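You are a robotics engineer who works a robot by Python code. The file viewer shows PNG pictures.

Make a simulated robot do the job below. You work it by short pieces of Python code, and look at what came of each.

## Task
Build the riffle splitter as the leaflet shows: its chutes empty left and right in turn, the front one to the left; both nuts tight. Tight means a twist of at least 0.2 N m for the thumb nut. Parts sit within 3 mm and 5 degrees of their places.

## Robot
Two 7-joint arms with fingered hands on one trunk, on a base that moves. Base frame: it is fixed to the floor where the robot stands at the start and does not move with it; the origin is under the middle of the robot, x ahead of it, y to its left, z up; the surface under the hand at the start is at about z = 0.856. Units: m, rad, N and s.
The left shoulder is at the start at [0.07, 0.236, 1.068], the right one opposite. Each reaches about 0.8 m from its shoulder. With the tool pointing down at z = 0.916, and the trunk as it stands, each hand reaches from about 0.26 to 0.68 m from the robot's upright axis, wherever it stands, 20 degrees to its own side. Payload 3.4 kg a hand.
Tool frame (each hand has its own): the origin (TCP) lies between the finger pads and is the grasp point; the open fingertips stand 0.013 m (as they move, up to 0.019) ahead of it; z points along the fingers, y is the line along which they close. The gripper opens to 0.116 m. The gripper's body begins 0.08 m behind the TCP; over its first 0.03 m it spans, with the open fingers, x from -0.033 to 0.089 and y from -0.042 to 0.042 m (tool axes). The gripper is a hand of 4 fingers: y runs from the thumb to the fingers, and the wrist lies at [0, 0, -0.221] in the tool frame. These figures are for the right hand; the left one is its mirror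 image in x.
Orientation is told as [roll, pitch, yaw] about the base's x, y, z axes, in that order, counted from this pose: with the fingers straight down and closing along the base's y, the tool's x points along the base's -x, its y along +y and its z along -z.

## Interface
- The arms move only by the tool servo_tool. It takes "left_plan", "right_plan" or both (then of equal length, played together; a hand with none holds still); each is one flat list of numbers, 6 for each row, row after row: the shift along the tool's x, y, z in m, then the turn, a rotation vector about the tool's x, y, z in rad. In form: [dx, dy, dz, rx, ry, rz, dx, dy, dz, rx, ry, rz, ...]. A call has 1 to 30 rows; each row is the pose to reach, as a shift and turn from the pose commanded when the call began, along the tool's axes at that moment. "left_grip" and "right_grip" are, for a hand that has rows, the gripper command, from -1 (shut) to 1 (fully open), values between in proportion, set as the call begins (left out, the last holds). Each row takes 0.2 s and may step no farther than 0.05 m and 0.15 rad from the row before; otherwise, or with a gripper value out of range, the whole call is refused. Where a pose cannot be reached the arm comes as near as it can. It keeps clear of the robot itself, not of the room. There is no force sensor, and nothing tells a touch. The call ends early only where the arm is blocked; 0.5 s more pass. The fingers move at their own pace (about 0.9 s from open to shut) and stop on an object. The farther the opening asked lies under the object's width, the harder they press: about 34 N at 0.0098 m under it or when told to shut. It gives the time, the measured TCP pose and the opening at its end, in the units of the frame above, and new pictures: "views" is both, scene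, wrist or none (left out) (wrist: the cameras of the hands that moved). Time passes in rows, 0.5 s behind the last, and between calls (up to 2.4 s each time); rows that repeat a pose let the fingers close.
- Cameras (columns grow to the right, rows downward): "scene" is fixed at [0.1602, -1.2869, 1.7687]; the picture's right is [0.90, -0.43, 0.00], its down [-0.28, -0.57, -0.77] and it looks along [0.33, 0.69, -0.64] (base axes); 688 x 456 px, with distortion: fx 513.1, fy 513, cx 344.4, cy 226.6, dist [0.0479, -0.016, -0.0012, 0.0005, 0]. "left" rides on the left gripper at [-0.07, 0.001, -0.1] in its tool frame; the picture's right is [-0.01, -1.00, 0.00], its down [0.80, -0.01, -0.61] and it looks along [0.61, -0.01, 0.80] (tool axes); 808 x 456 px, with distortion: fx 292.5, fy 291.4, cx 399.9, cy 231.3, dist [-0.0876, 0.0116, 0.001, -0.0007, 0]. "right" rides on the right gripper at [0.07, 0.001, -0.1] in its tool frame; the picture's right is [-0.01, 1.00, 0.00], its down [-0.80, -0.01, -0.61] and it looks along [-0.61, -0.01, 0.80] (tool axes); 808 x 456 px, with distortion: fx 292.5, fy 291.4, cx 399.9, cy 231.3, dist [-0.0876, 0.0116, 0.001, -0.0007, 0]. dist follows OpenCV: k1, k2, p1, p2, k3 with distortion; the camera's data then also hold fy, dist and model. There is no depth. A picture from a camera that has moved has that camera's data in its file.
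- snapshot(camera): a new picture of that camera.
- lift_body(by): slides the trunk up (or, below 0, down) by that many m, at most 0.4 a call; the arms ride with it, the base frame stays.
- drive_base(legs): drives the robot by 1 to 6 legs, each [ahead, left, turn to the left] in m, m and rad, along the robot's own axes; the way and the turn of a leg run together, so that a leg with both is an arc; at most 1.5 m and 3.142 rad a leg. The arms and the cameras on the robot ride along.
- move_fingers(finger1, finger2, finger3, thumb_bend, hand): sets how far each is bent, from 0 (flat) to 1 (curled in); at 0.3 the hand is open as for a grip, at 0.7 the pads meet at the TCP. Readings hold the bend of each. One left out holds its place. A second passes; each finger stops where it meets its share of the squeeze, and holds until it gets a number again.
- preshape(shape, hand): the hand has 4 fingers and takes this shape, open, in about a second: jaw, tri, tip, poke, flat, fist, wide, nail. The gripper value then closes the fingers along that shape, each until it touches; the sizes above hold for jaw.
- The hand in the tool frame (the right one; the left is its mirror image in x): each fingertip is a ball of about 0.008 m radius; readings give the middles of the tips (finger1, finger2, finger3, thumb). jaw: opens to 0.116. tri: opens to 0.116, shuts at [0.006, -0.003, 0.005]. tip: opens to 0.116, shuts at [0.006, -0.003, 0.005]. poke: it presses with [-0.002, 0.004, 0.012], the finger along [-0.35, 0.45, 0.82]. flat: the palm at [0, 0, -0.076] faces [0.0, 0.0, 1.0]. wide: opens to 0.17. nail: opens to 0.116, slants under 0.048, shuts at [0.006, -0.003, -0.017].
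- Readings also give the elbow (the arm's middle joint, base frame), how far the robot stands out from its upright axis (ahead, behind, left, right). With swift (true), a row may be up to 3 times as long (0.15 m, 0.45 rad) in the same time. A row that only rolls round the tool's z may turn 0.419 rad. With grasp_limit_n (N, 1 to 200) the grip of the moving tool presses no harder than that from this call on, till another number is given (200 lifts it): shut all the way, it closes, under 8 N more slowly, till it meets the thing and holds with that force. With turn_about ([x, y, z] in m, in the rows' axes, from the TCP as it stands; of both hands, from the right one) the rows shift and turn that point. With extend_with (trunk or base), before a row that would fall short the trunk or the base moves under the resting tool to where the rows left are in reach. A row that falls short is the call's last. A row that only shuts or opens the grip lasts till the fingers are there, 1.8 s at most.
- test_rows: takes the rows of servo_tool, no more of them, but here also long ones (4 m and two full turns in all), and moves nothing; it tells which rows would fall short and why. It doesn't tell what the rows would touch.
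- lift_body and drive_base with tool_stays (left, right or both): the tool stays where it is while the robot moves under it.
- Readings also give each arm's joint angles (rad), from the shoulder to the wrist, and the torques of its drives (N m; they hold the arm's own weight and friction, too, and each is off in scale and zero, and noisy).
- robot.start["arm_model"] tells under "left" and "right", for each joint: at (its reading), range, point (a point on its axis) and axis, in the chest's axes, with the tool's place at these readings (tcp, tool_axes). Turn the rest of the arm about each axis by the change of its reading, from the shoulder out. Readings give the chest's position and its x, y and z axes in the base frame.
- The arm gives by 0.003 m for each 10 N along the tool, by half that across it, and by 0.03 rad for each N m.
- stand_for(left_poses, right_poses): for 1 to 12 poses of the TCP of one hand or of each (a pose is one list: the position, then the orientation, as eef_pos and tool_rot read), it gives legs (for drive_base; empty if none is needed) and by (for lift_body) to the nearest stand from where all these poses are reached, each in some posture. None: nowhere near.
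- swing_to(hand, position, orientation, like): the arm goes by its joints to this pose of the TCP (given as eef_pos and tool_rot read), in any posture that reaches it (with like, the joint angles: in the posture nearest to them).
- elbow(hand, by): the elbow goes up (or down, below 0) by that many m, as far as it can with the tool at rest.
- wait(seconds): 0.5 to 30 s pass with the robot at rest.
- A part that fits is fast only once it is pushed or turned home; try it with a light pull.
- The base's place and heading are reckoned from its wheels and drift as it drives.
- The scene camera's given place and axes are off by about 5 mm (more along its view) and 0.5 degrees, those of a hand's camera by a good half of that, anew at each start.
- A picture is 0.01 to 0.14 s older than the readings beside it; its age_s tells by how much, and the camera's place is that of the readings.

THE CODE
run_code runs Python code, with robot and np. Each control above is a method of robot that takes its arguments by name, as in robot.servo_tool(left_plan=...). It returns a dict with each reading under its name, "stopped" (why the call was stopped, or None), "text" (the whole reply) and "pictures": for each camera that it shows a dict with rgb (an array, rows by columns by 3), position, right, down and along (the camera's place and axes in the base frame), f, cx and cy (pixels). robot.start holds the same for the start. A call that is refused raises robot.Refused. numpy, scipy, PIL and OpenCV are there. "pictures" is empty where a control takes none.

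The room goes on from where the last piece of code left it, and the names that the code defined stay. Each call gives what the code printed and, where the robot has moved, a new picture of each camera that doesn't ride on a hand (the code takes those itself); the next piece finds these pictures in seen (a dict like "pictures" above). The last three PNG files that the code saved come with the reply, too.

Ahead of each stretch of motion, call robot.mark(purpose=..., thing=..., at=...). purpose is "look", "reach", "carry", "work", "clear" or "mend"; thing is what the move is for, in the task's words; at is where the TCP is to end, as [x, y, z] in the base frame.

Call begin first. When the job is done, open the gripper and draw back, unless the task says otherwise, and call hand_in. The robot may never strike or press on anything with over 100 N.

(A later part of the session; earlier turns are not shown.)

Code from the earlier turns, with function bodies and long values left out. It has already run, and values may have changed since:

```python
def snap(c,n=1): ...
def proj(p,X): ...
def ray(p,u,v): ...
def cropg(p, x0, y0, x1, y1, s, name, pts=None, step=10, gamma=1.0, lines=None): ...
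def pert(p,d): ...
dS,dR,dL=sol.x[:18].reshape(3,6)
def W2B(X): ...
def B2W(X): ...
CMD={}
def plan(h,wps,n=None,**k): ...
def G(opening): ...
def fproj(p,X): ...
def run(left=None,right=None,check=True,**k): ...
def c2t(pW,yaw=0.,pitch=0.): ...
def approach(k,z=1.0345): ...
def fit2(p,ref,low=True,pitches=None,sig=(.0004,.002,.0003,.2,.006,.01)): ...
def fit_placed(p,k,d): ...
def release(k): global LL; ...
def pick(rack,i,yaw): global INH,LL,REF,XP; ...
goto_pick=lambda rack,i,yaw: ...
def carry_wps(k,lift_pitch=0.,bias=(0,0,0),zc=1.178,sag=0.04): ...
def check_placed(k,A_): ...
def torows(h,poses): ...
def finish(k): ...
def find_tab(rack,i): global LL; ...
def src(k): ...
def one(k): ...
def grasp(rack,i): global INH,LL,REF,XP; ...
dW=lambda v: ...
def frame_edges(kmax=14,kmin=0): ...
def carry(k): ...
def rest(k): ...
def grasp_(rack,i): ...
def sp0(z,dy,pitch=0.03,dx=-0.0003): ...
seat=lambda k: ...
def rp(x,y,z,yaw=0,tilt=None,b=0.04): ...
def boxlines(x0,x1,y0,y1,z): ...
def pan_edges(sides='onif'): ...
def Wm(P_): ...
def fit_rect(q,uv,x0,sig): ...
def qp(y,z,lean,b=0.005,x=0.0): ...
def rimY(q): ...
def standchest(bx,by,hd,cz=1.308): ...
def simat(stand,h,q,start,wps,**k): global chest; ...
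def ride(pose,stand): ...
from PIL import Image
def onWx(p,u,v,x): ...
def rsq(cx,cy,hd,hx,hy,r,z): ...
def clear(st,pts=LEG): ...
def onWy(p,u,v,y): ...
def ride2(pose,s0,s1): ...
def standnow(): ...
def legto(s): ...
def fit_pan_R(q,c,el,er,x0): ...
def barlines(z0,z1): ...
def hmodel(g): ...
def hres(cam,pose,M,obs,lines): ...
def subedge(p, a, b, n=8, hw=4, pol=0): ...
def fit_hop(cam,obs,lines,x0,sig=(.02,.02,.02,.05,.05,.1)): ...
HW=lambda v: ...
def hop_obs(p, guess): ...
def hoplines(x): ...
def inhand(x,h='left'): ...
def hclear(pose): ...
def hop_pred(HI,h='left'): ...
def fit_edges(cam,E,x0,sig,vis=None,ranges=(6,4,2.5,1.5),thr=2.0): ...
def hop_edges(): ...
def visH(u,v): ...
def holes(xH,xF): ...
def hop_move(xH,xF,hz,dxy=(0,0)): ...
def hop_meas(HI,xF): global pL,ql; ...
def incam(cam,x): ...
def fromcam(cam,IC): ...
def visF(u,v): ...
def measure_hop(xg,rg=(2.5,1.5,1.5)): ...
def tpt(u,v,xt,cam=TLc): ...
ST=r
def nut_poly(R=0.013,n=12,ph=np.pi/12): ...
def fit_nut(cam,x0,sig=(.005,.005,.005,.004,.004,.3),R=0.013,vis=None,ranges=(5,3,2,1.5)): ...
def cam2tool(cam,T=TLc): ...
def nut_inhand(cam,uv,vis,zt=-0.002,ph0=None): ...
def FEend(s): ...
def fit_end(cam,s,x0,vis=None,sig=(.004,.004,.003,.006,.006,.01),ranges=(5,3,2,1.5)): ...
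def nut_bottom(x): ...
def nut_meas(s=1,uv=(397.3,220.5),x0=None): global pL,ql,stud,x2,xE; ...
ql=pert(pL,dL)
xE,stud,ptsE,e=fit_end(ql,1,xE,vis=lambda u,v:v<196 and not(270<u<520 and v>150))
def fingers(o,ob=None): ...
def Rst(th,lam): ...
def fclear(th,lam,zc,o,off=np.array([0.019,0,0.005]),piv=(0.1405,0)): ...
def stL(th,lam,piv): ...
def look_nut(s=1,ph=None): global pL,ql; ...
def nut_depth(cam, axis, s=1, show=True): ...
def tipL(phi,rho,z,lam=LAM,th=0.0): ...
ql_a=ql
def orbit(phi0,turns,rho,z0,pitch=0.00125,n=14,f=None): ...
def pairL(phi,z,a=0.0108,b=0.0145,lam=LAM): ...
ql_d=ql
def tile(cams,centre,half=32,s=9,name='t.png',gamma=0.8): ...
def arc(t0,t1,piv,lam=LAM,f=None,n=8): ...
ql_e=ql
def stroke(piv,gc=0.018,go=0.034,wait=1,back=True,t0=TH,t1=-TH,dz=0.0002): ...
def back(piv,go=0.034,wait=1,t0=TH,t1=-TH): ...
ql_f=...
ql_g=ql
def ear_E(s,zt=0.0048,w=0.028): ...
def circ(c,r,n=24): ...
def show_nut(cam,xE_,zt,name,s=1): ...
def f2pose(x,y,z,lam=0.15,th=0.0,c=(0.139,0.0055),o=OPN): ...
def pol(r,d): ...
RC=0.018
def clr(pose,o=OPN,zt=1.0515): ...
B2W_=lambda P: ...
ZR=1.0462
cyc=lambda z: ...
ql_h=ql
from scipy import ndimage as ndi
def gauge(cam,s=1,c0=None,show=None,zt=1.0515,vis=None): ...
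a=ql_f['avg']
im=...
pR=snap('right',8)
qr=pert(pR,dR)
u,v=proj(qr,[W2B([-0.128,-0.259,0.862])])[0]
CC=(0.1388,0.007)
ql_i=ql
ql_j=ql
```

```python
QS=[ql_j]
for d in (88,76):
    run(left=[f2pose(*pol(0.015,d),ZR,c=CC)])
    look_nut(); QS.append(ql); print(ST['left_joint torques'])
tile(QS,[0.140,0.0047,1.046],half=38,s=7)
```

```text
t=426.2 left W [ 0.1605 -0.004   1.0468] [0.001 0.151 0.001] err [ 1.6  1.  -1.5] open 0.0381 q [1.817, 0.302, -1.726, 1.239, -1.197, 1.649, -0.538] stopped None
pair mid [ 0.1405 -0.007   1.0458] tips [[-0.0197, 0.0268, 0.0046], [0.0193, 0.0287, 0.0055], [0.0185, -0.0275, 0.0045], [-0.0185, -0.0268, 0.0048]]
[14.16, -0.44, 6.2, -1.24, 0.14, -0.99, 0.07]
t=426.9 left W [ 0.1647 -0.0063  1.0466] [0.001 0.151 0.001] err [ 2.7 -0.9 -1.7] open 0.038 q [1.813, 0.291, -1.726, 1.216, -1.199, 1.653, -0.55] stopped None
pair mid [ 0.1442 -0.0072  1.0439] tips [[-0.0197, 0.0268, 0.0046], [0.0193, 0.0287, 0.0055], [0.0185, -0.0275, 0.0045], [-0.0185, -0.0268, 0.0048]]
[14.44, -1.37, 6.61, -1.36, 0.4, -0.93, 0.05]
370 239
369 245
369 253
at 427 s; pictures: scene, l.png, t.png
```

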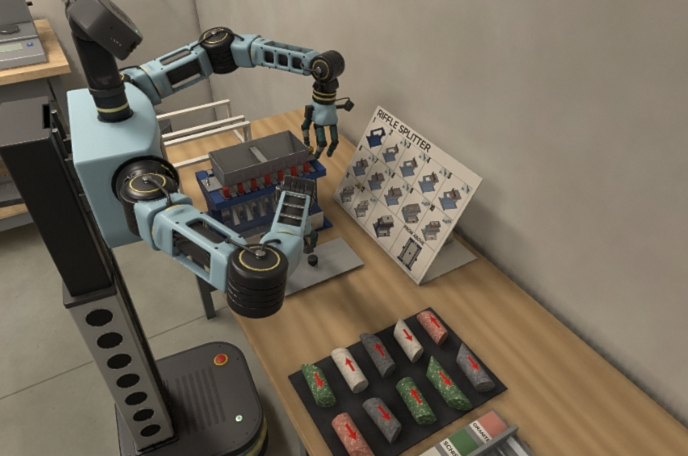

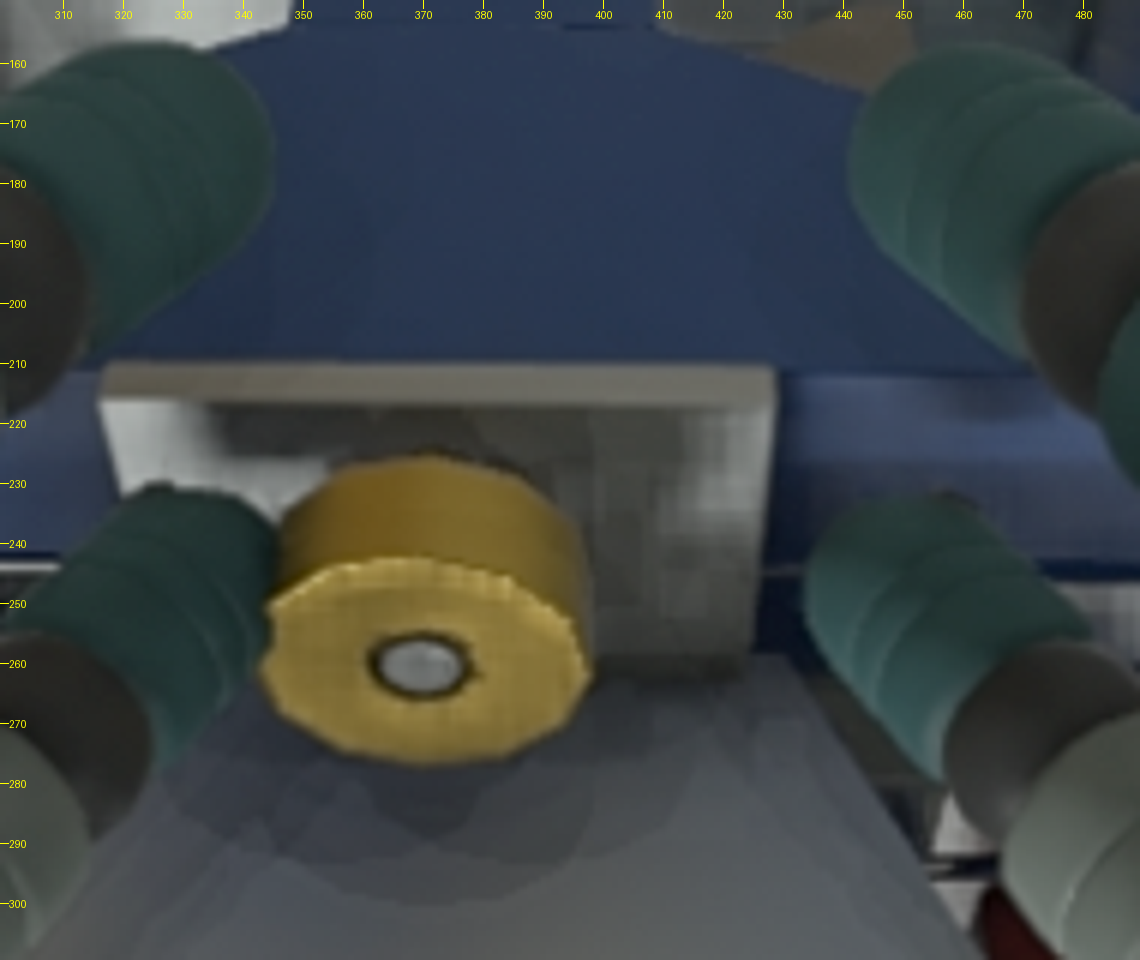

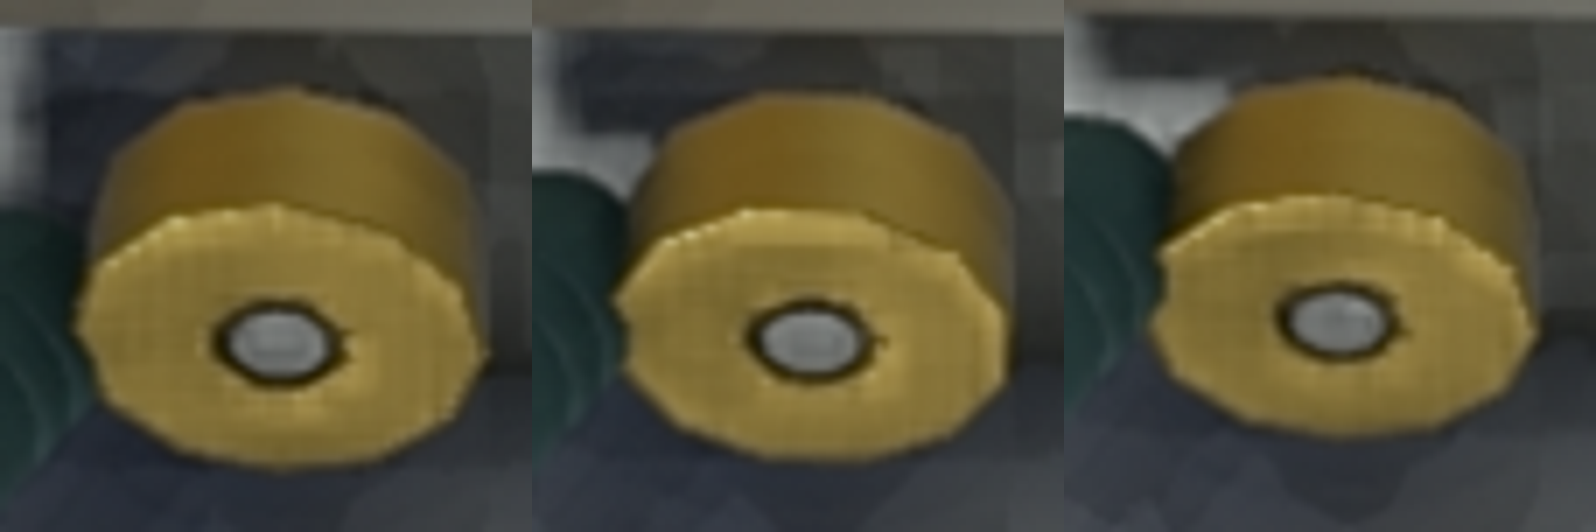

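```python
roll=[pol(0.0172,124),pol(0.0152,106),pol(0.015,84),pol(0.015,62),pol(0.0155,40),pol(0.016,18),pol(0.016,-4),pol(0.0175,-26),pol(0.025,-30)]
ret=[(0.031,-0.003),(0.028,0.017),(0.014,0.028),(-0.003,0.028),(-0.0145,0.0215)]
cyc=lambda z,k=0:[f2pose(x,y,z,c=CC) for x,y in (roll+ret)[k:]]
ZR=1.0466
run(left=cyc(ZR,3)+cyc(ZR))
look_nut(); ql_k=ql
show_nut(ql_k,xE,0.0245,'a.png'); gauge(ql_k)
```

```text
t=432.4 left W [0.1451 0.0001 1.0478] [0.002 0.147 0.005] err [ 1.3 -1.4 -0.9] open 0.0379 q [1.833, 0.36, -1.726, 1.349, -1.192, 1.634, -0.487] stopped None
pair mid [ 0.1253 -0.0011  1.0458] tips [[-0.0197, 0.0268, 0.0046], [0.0192, 0.0272, 0.0042], [0.0185, -0.0275, 0.0045], [-0.0185, -0.0268, 0.0048]]
stud over nut top mm 0.17 side 0.03 nut [0.1399 0.0046 1.0517] phase 27.1 fit 0.87 area 107
at 432 s; pictures: scene, l.png, a.png
```

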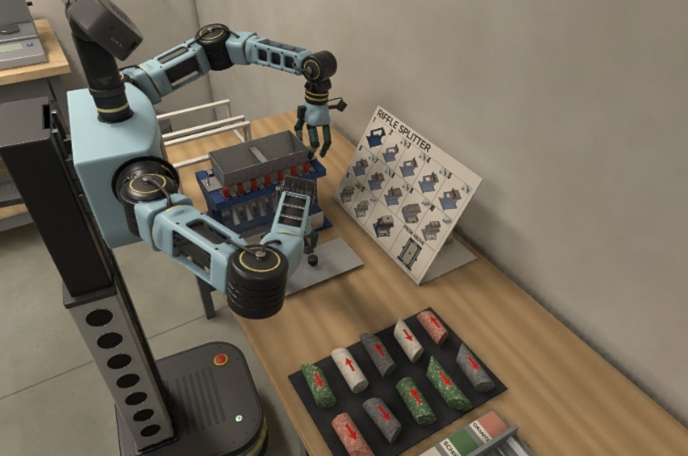

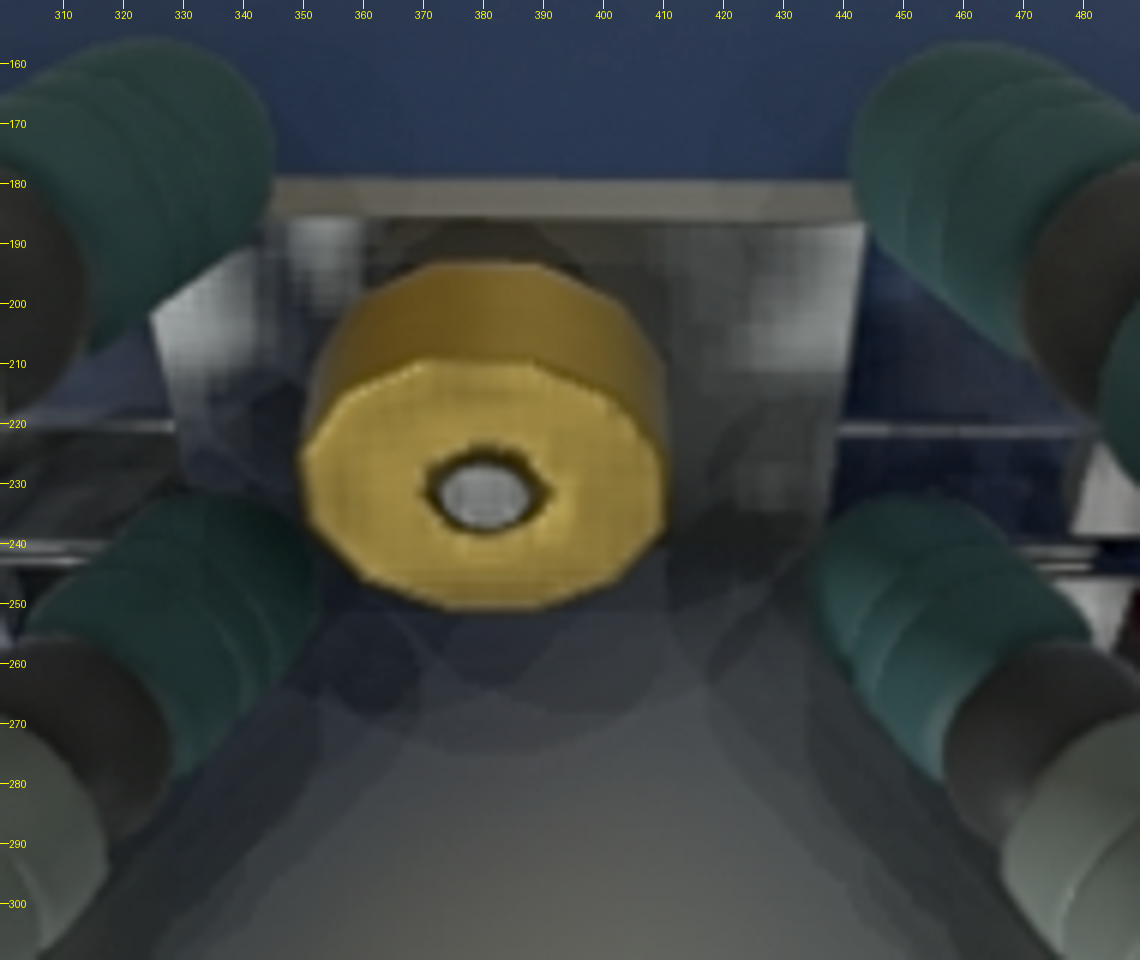

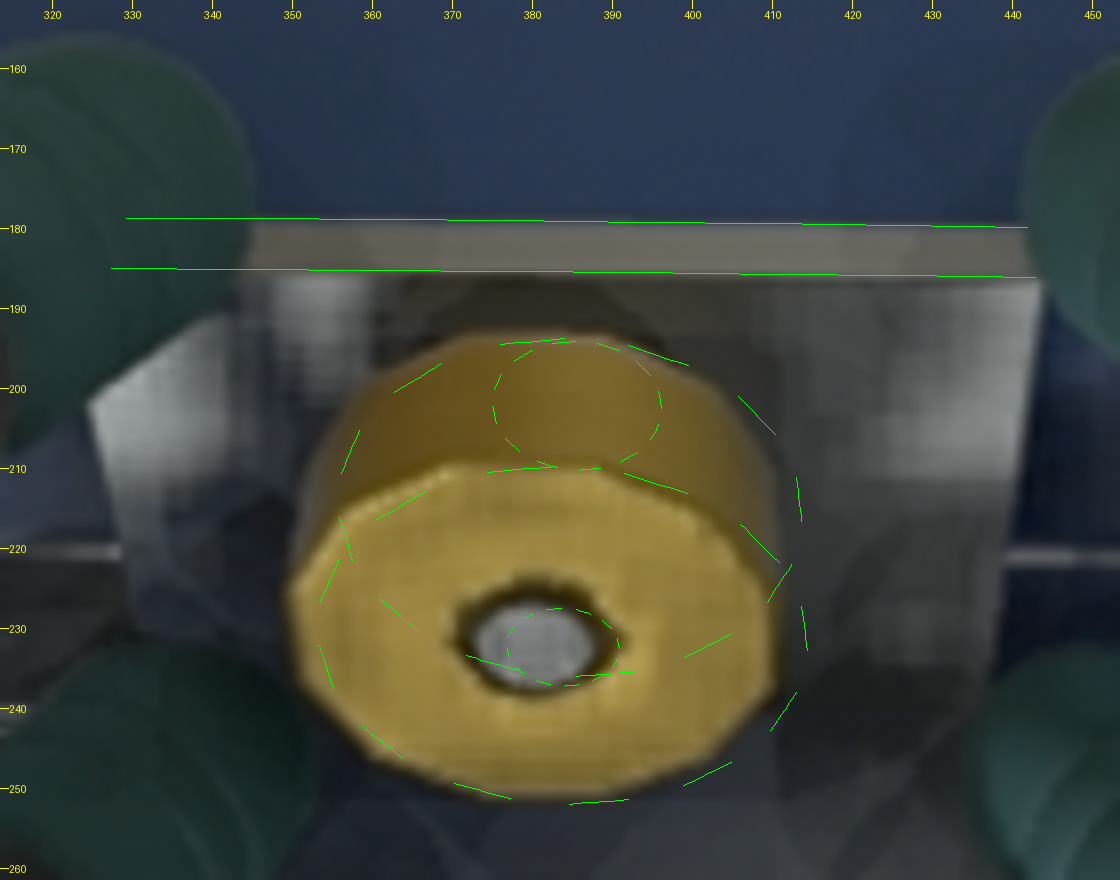

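```python
roll=[pol(0.0168,125),pol(0.0145,107),pol(0.0142,86),pol(0.0142,65),pol(0.0145,44),pol(0.015,23),pol(0.015,2),pol(0.0152,-19),pol(0.0175,-38),pol(0.027,-30)]
ret=[(0.031,0.001),(0.027,0.019),(0.013,0.028),(-0.003,0.028),(-0.0145,0.0215)]
run(left=cyc(1.0462)+cyc(1.0459))
look_nut(); ql_l=ql
run(left=cyc(1.0455)+cyc(1.0452))
look_nut(); ql_m=ql
tile([ql_k,ql_l,ql_m],[0.140,0.0047,1.040],half=42,s=6)
```

```text
t=438.9 left W [0.1455 0.     1.0479] [0.002 0.149 0.005] err [ 1.7 -1.5 -0.1] open 0.0373 q [1.829, 0.358, -1.724, 1.347, -1.196, 1.634, -0.487] stopped None
pair mid [ 0.1257 -0.0012  1.0458] tips [[-0.0197, 0.0268, 0.0046], [0.0188, 0.0275, 0.0045], [0.0185, -0.0275, 0.0045], [-0.0185, -0.0268, 0.0048]]
t=445.4 left W [0.1465 0.0004 1.0467] [0.002 0.149 0.005] err [ 2.6 -1.1 -0.6] open 0.0375 q [1.838, 0.36, -1.733, 1.347, -1.187, 1.63, -0.49] stopped None
pair mid [ 0.1271 -0.0015  1.0438] tips [[-0.0197, 0.0268, 0.0046], [0.019, 0.0258, 0.0034], [0.0185, -0.0275, 0.0045], [-0.0185, -0.0268, 0.0048]]
381 213
381 214
380 219
at 445 s; pictures: scene, l.png, t.png
```

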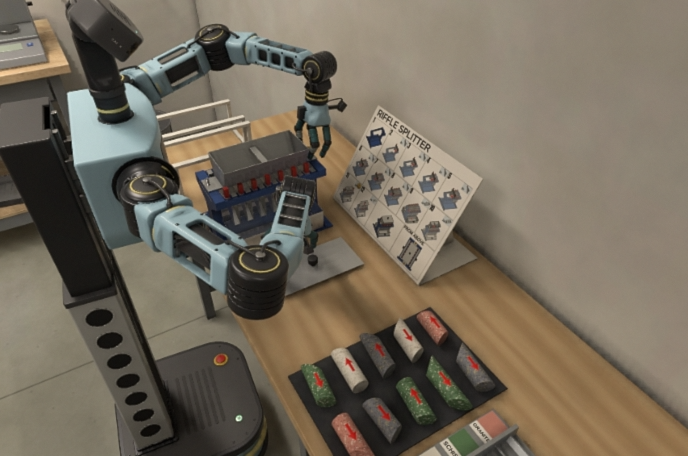

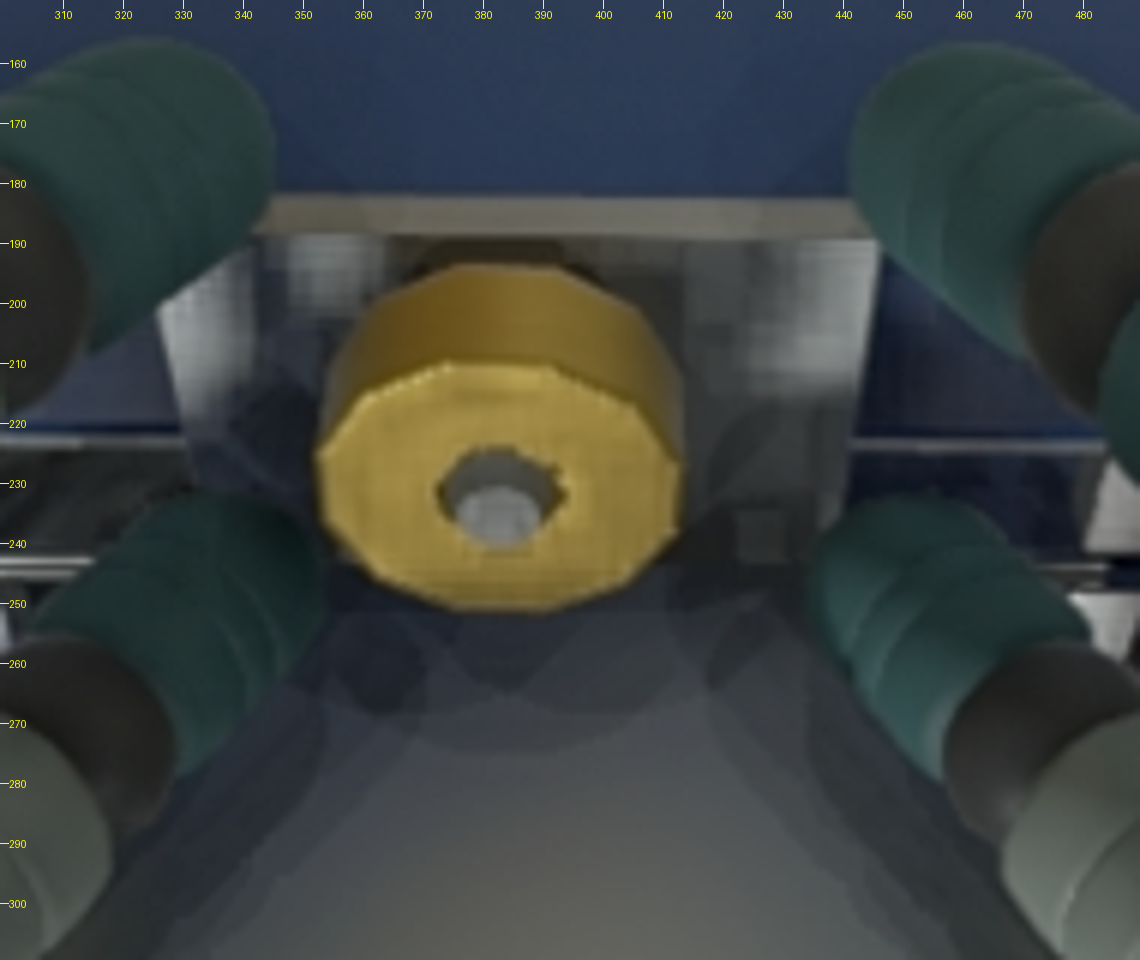

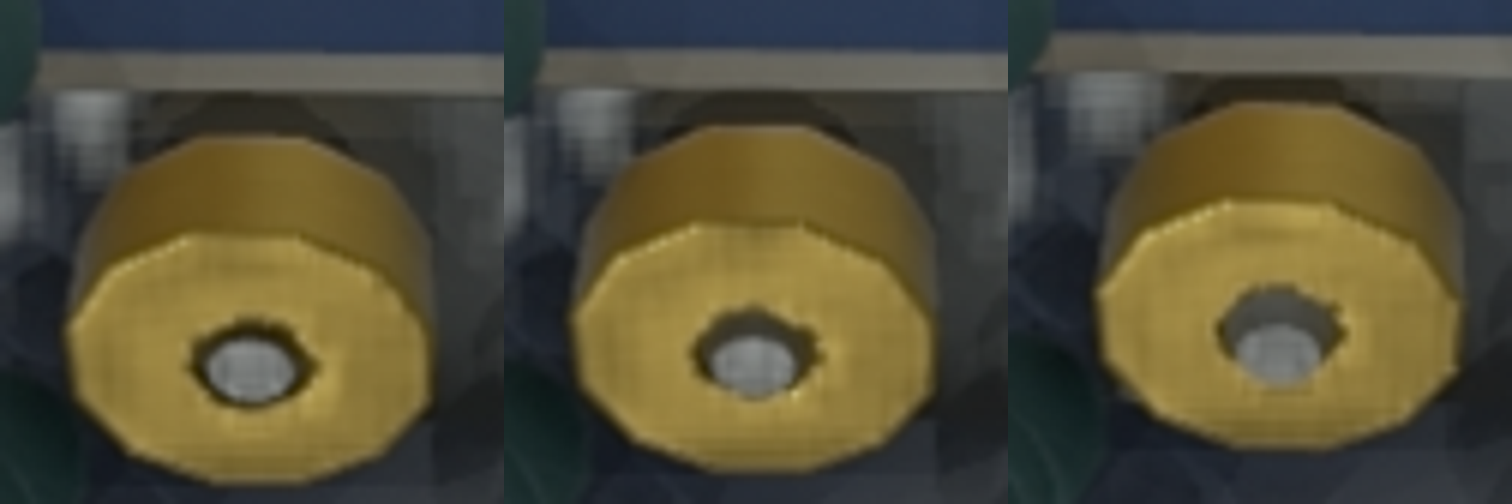

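```python
def prot(cam,s=1,zt=1.0515,c0=None):
    # rows of: ear front edge, nut top outline front/back, along the nut's centre column
    A=cam['avg']; c0=[0.14*s,0.0047,zt] if c0 is None else c0
    u,v=fproj(cam,Wm(np.array([c0])))[0]
    Y=(A[...,0]+A[...,1])/2-A[...,2]; Yn=Y/(A.sum(2)/3+5)
    m=Yn[int(v)-55:int(v)+35,int(u)-45:int(u)+45]>0.45
    lab,n=ndi.label(m); k=lab==np.bincount(lab[m]).argmax(); k=ndi.binary_fill_holes(k)
    cy,cx=ndi.center_of_mass(k); uc=int(u)-45+cx; vc=int(v)-55+cy
    col=A[:,int(uc)-20:int(uc)+21].mean(1); b=col[:,2]-col[:,0]
    v0=int(vc)-60; seg=b[v0:int(vc)-22]; i=np.argmin(np.diff(seg)); w=-np.diff(seg)[i-1:i+2]; ve=v0+i+0.5+(w[2]-w[0])/w.sum()
    print('nut blob',round(uc,1),round(vc,2),'area',k.sum(),'ear edge',round(ve,2),'diff',round(vc-ve,2)); return vc-ve
for c in (ql_h,ql_k,ql_l,ql_m): prot(c)
run(left=cyc(1.0452)+cyc(1.045))
look_nut(); ql_n=ql; prot(ql)
```

```text
nut blob 374.5 223.95 area 2927 ear edge 178.64 diff 45.31
nut blob 380.6 222.96 area 2875 ear edge 179.45 diff 43.51
nut blob 380.5 222.12 area 2846 ear edge 179.62 diff 42.5
nut blob 383.2 222.89 area 2894 ear edge 182.41 diff 40.48
t=451.9 left W [ 0.1473 -0.0024  1.0449] [0.002 0.149 0.005] err [ 3.5 -3.9 -2.2] open 0.0375 q [1.836, 0.351, -1.733, 1.34, -1.187, 1.628, -0.49] stopped None
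pair mid [ 0.1266 -0.0031  1.0433] tips [[-0.0197, 0.0268, 0.0046], [0.0191, 0.0273, 0.0041], [0.0185, -0.0275, 0.0045], [-0.0185, -0.0268, 0.0048]]
nut blob 377.4 223.86 area 2897 ear edge 184.34 diff 39.52
at 452 s; pictures: scene, l.png
```

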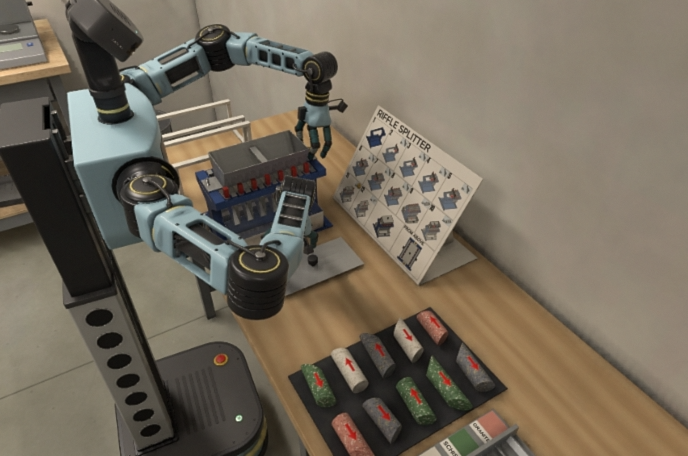

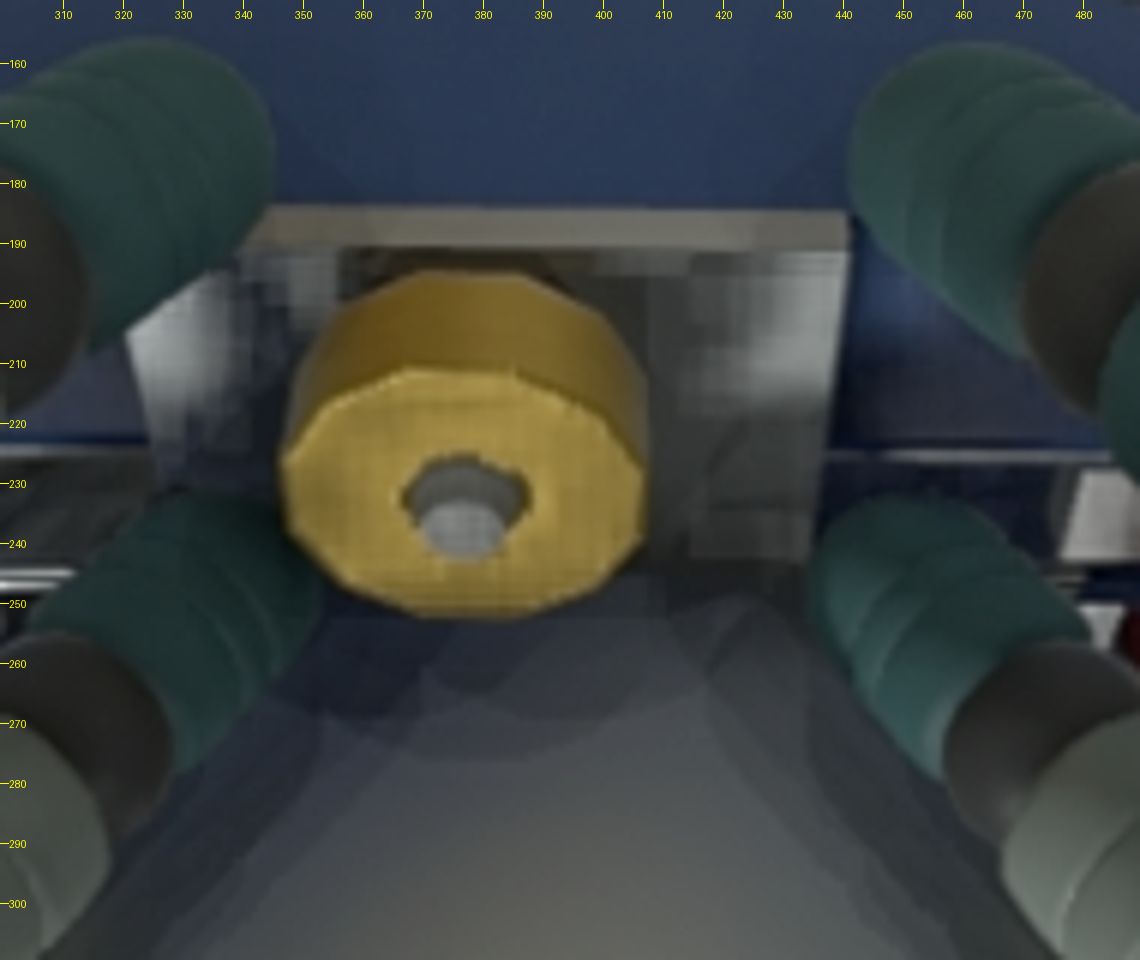

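```python
run(left=cyc(1.045)+cyc(1.045))
look_nut(); ql_o=ql; prot(ql)
```

```text
t=458.4 left W [0.147  0.0004 1.0454] [0.002 0.149 0.005] err [ 3.1 -1.1 -1.7] open 0.0377 q [1.833, 0.358, -1.733, 1.349, -1.19, 1.627, -0.487] stopped None
pair mid [ 0.1263 -0.0026  1.0436] tips [[-0.0197, 0.0268, 0.0046], [0.0194, 0.0268, 0.0056], [0.0185, -0.0275, 0.0045], [-0.0185, -0.0268, 0.0048]]
nut blob 380.1 221.2 area 2922 ear edge 182.55 diff 38.65
at 458 s; pictures: scene, l.png
```

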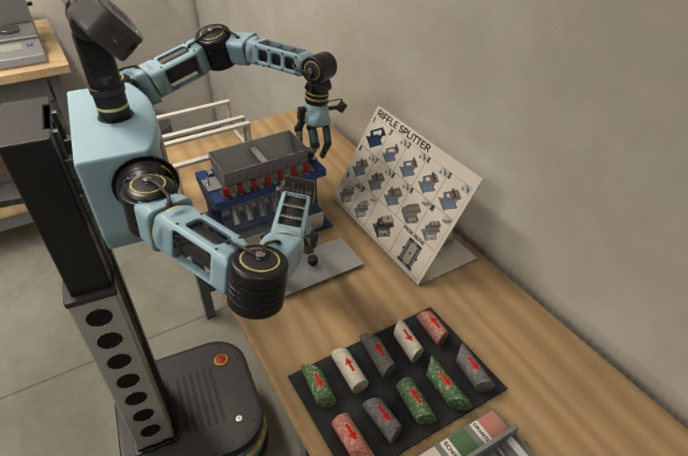

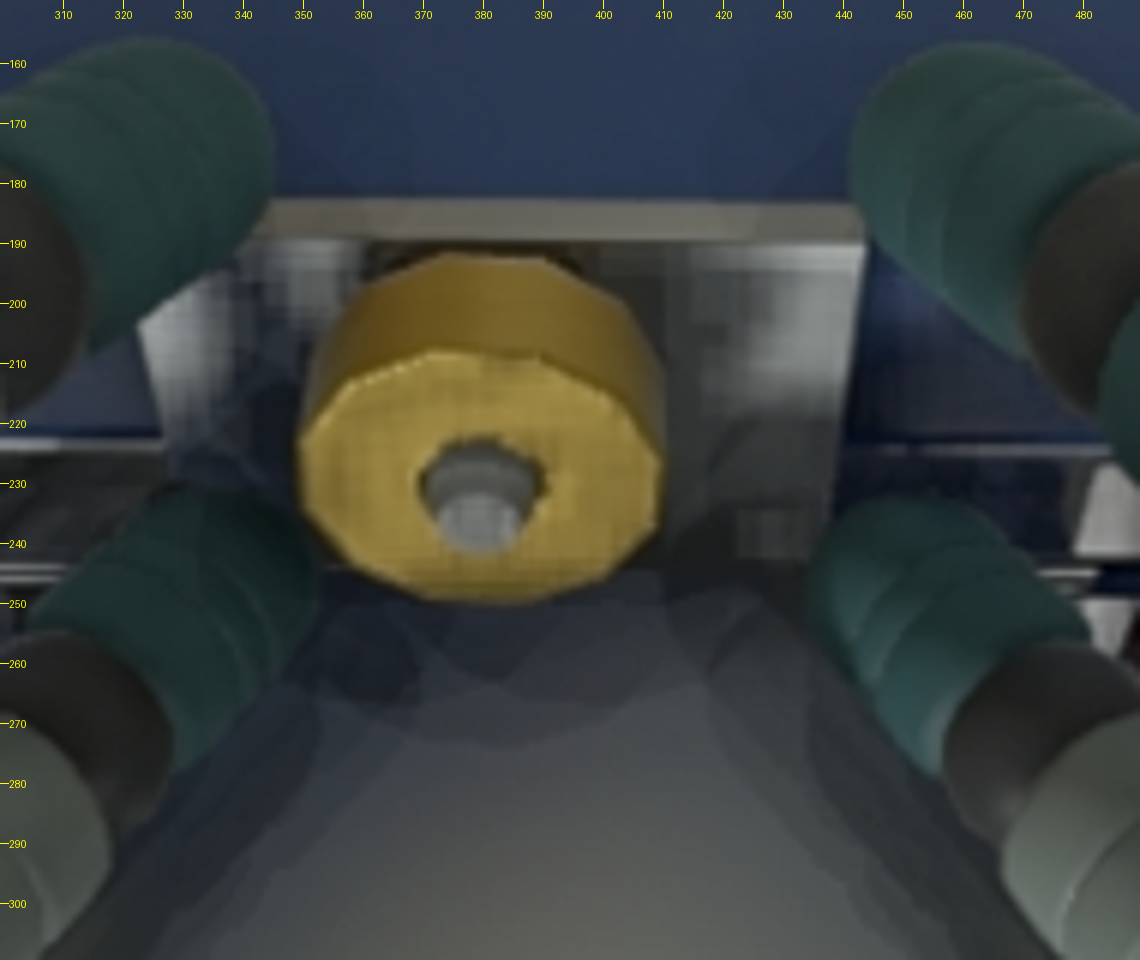

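```python
run(left=cyc(1.0445)+cyc(1.0443))
look_nut(); ql_p=ql; prot(ql)
```

```text
t=464.9 left W [0.147  0.0007 1.045 ] [0.002 0.149 0.005] err [ 3.1 -0.8 -1.4] open 0.0374 q [1.829, 0.36, -1.731, 1.351, -1.194, 1.627, -0.487] stopped None
pair mid [ 0.1262 -0.0023  1.0432] tips [[-0.0197, 0.0268, 0.0046], [0.0186, 0.0269, 0.0039], [0.0185, -0.0275, 0.0045], [-0.0185, -0.0268, 0.0048]]
nut blob 380.6 221.49 area 2924 ear edge 183.37 diff 38.12
at 465 s; pictures: scene, l.png
```

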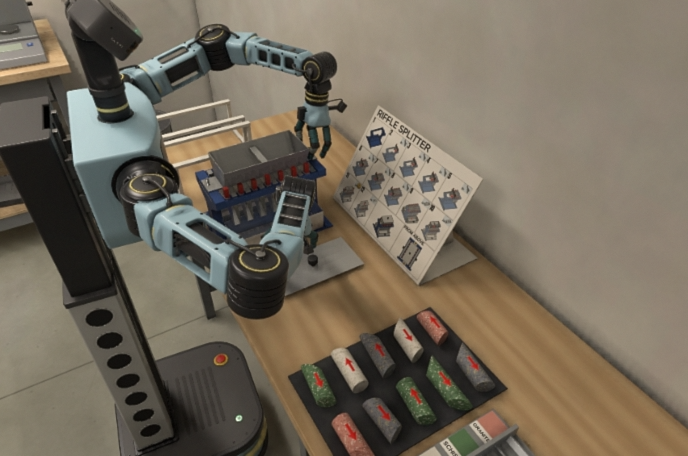

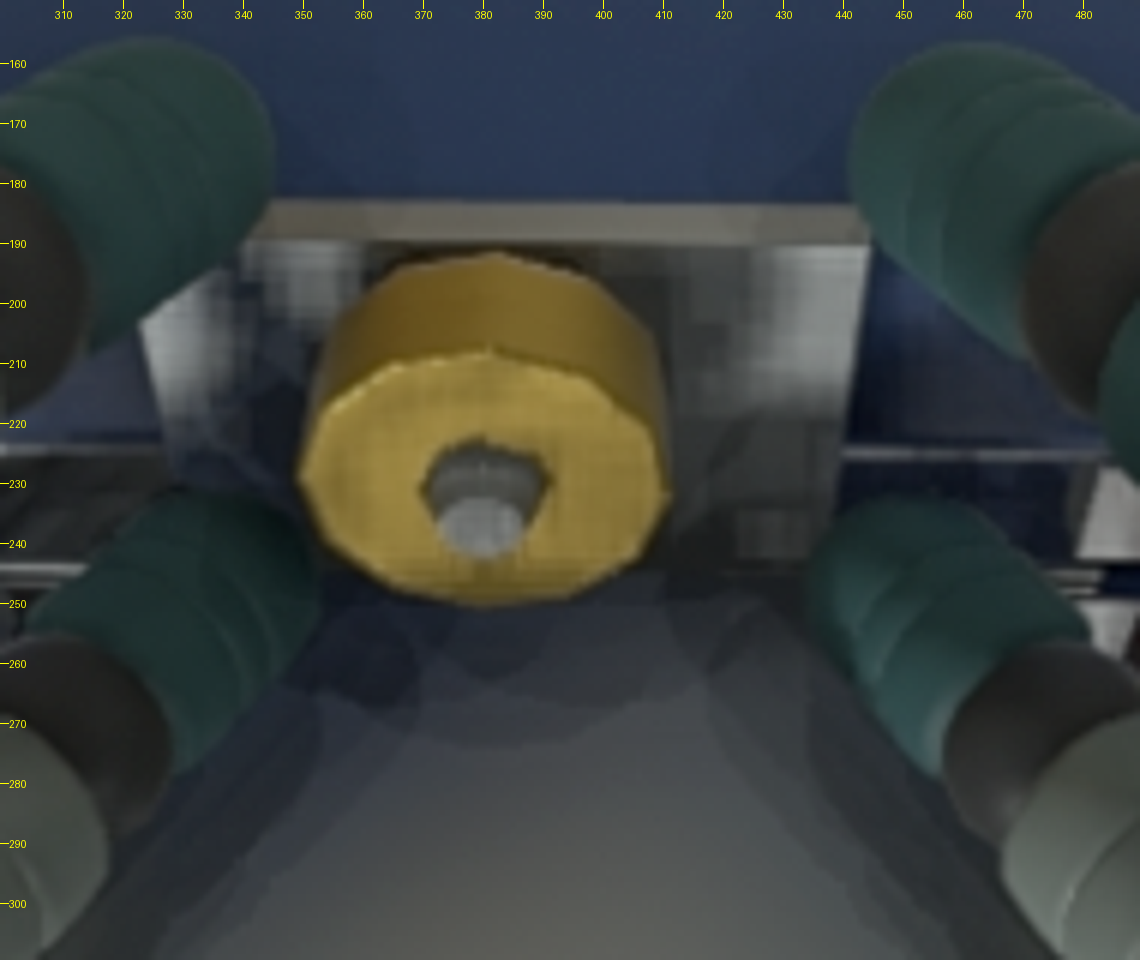

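```python
PIV=np.array([0.1385,0.0062,1.0437]); LT=0.15
print({k:round(v,4) for k,v in fclear(0.38,LT,1.042,0.038).items()})
robot.mark(purpose='reach',thing='thumb nut',at=[float(v) for v in stL(0.38,LT,PIV)[0]])
run(left=plan('left',[stL(0.38,LT,PIV)],n=3))
look_nut(); ql_q=ql
TQ0=[robot.snapshot(camera='left').get('left_joint torques') for i in range(3)]; print(TQ0, ST['left_joint torques'])
```

```text
{'wall': np.float64(0.007), 'block': np.float64(0.007), 'ear': np.float64(0.002), 'tabL': np.float64(0.0188)}
Traceback (most recent call last):
  File "code198", line 4, in <module>
    run(left=plan('left',[stL(0.38,LT,PIV)],n=3))
    ~~~^^^^^^^^^^^^^^^^^^^^^^^^^^^^^^^^^^^^^^^^^^
  File "code30", line 8, in run
    r=_run(left,right,**k)
  File "code14", line 60, in run
    ST=robot.servo_tool(**kw)
Refused: row 2 steps farther than a row can; nothing moved
at 465 s; pictures: scene
```

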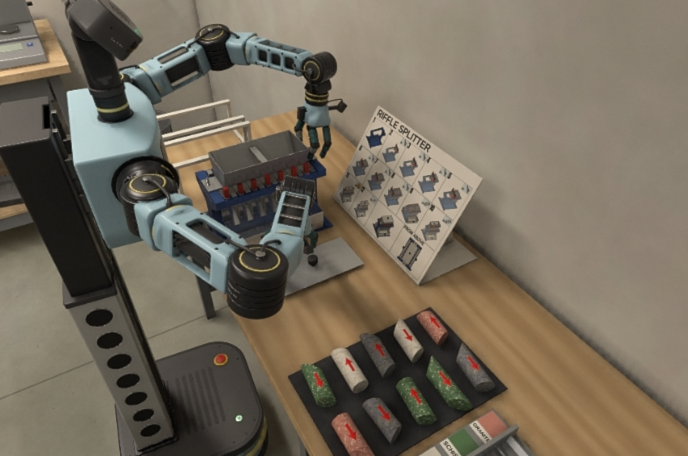

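```python
run(left=plan('left',[stL(0.38,LT,PIV)],n=4))
look_nut(); ql_q=ql
TQ0=[robot.snapshot(camera='left').get('left_joint torques') for i in range(3)]; print(TQ0, ST['left_joint torques'])
```

```text
t=466.2 left W [0.1584 0.0132 1.0446] [-0.001  0.147  0.382] err [ 1.7 -0.3 -1.2] open 0.0374 q [1.854, 0.414, -1.775, 1.36, -1.157, 1.562, -0.169] stopped None
pair mid [0.1391 0.0044 1.0421] tips [[-0.0197, 0.0268, 0.0046], [0.0186, 0.0269, 0.0039], [0.0185, -0.0275, 0.0045], [-0.0185, -0.0268, 0.0048]]
[None, None, None] [14.04, 0.07, 5.6, -1.79, 0.07, -0.09, 0.04]
at 466 s; pictures: scene, l.png
```

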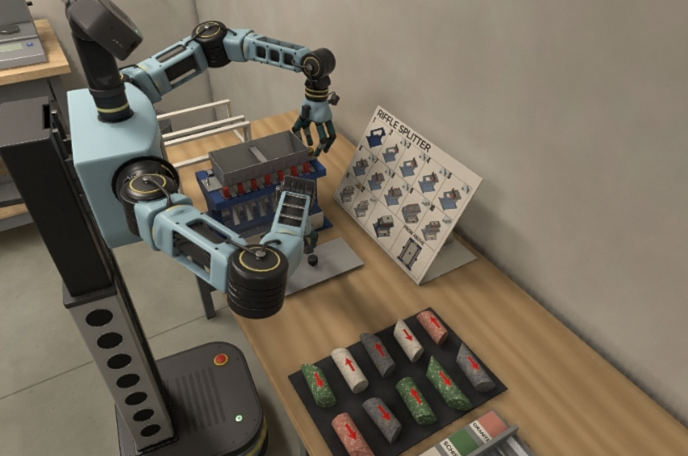

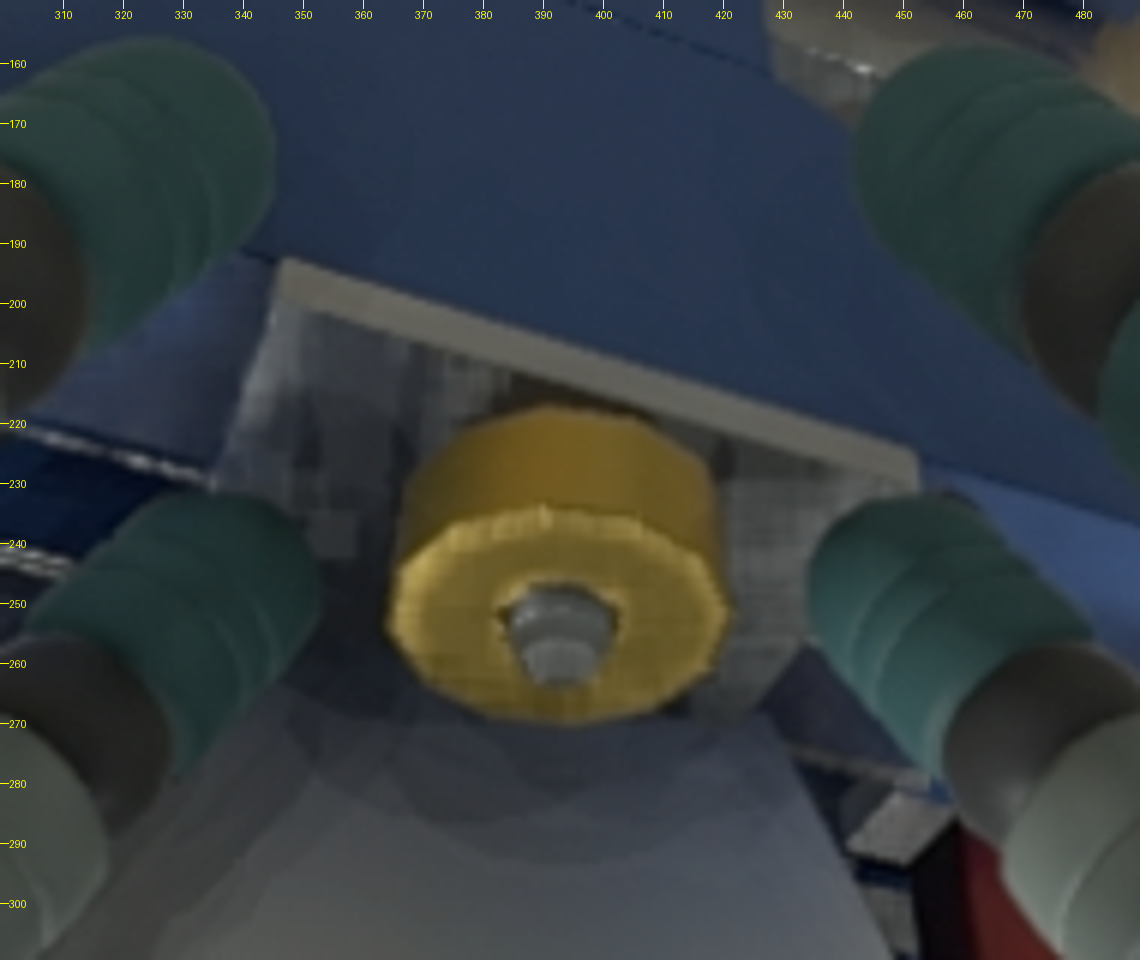

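```python
robot.mark(purpose='work',thing='thumb nut',at=[float(v) for v in stL(-0.38,LT,PIV)[0]])
run(left=[CMD['left']]+arc(0.38,0.0,PIV,lam=LT,n=4),left_grip=G(0.012))
look_nut(); ql_r=ql; print(ST['left_joint torques'])
run(left=arc(0.0,-0.38,PIV,lam=LT,n=4))
look_nut(); ql_s=ql; print(ST['left_joint torques'])
tile([ql_q,ql_r,ql_s],[0.140,0.004,1.042],half=42,s=6)
```

```text
t=468.6 left W [0.1597 0.0039 1.0439] [0.002 0.151 0.011] err [ 1.7 -2.3 -1.9] open 0.0144 q [1.827, 0.34, -1.745, 1.283, -1.19, 1.635, -0.534] stopped None
pair mid [0.1399 0.0038 1.0423] tips [[-0.0186, 0.0048, 0.0013], [0.0189, 0.0178, 0.0038], [0.0196, -0.0178, 0.0042], [-0.0197, -0.007, 0.0025]]
[14.53, 0.1, 5.91, -1.29, 0.27, 0.1, -0.06]
t=470.0 left W [ 0.158  -0.003   1.0436] [ 0.005  0.149 -0.369] err [ 1.3 -1.9 -2.2] open 0.0147 q [1.813, 0.288, -1.724, 1.25, -1.236, 1.682, -0.885] stopped None
pair mid [0.1386 0.0026 1.0436] tips [[-0.0196, 0.0063, 0.0003], [0.0192, 0.0196, 0.0043], [0.0196, -0.0178, 0.0042], [-0.0197, -0.007, 0.0025]]
[14.8, 0.77, 5.97, -1.06, 0.01, -0.05, -0.2]
395 243
393 244
390 241
at 470 s; pictures: scene, l.png, t.png
```

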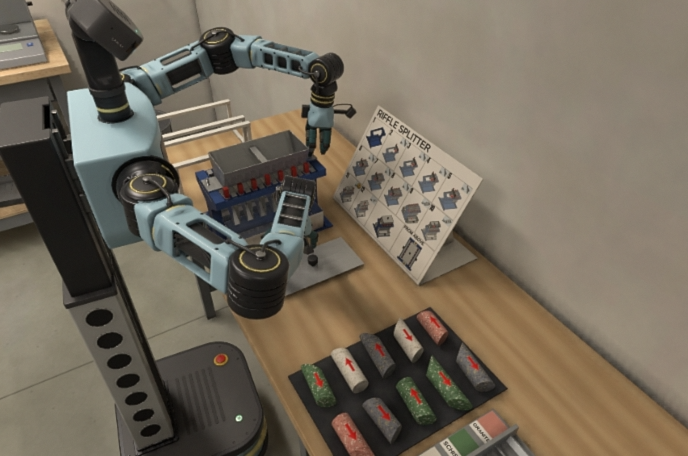

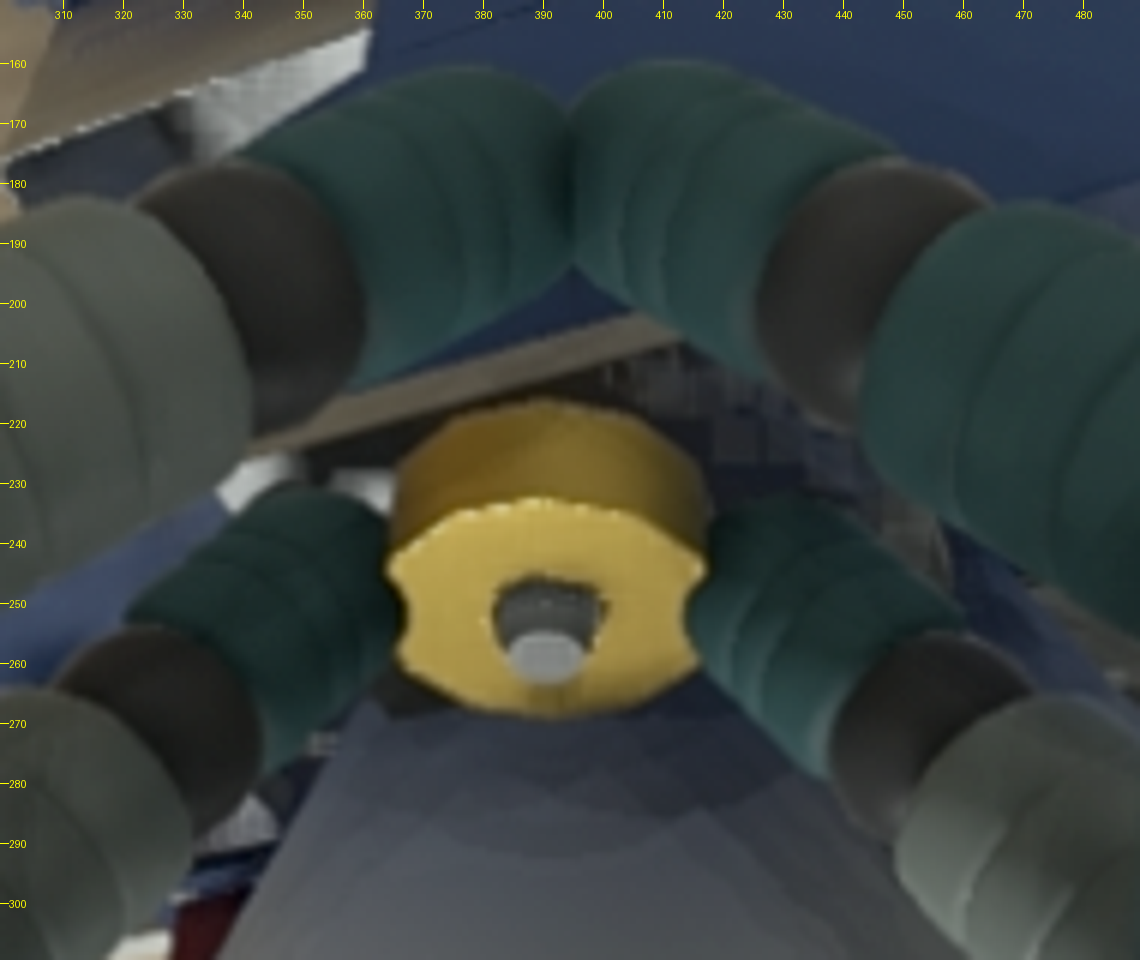

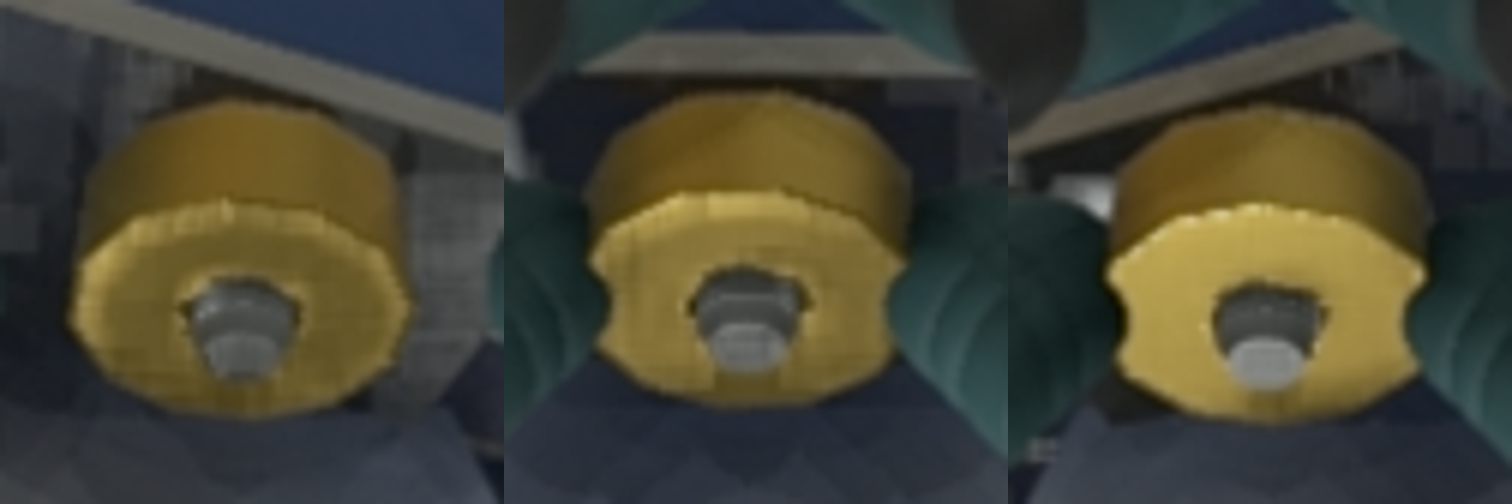

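```python
run(left=[CMD['left']]+arc(-0.38,0.42,PIV,lam=LT,n=6),left_grip=G(0.034))
look_nut(); ql_t=ql; print(ST['left_joint torques'])
run(left=[CMD['left']]+arc(0.42,-0.42,PIV,lam=LT,n=6),left_grip=-1)
look_nut(); ql_u=ql; print(ST['left_joint torques'])
tile([ql_q,ql_t,ql_s,ql_u],[0.140,0.004,1.042],half=36,s=6)
```

```text
t=472.5 left W [0.1588 0.0123 1.0451] [0.004 0.149 0.426] err [ 2.5 -1.8 -0.7] open 0.0341 q [1.855, 0.415, -1.773, 1.36, -1.154, 1.564, -0.127] stopped None
pair mid [0.141  0.0021 1.0442] tips [[-0.0188, 0.0258, 0.0055], [0.0182, 0.0253, 0.0051], [0.019, -0.0252, 0.0053], [-0.0186, -0.0244, 0.0055]]
[14.06, -0.09, 5.64, -1.79, 0.17, 0.08, 0.02]
t=476.4 left W [ 0.1632 -0.0058  1.0454] [ 0.003  0.149 -0.416] err [ 6.8 -4.  -0.4] open 0.0048 q [1.812, 0.278, -1.717, 1.237, -1.244, 1.689, -0.93] stopped None
pair mid [0.1437 0.     1.0419] tips [[-0.0198, 0.0057, 0.0047], [0.0189, 0.0173, 0.0027], [0.0186, -0.0156, 0.0031], [-0.0184, -0.0039, 0.0026]]
[13.42, -0.72, 4.91, 1.15, 1.77, 2.17, -0.1]
395 243
389 241
390 241
389 251
at 476 s; pictures: scene, l.png, t.png
```

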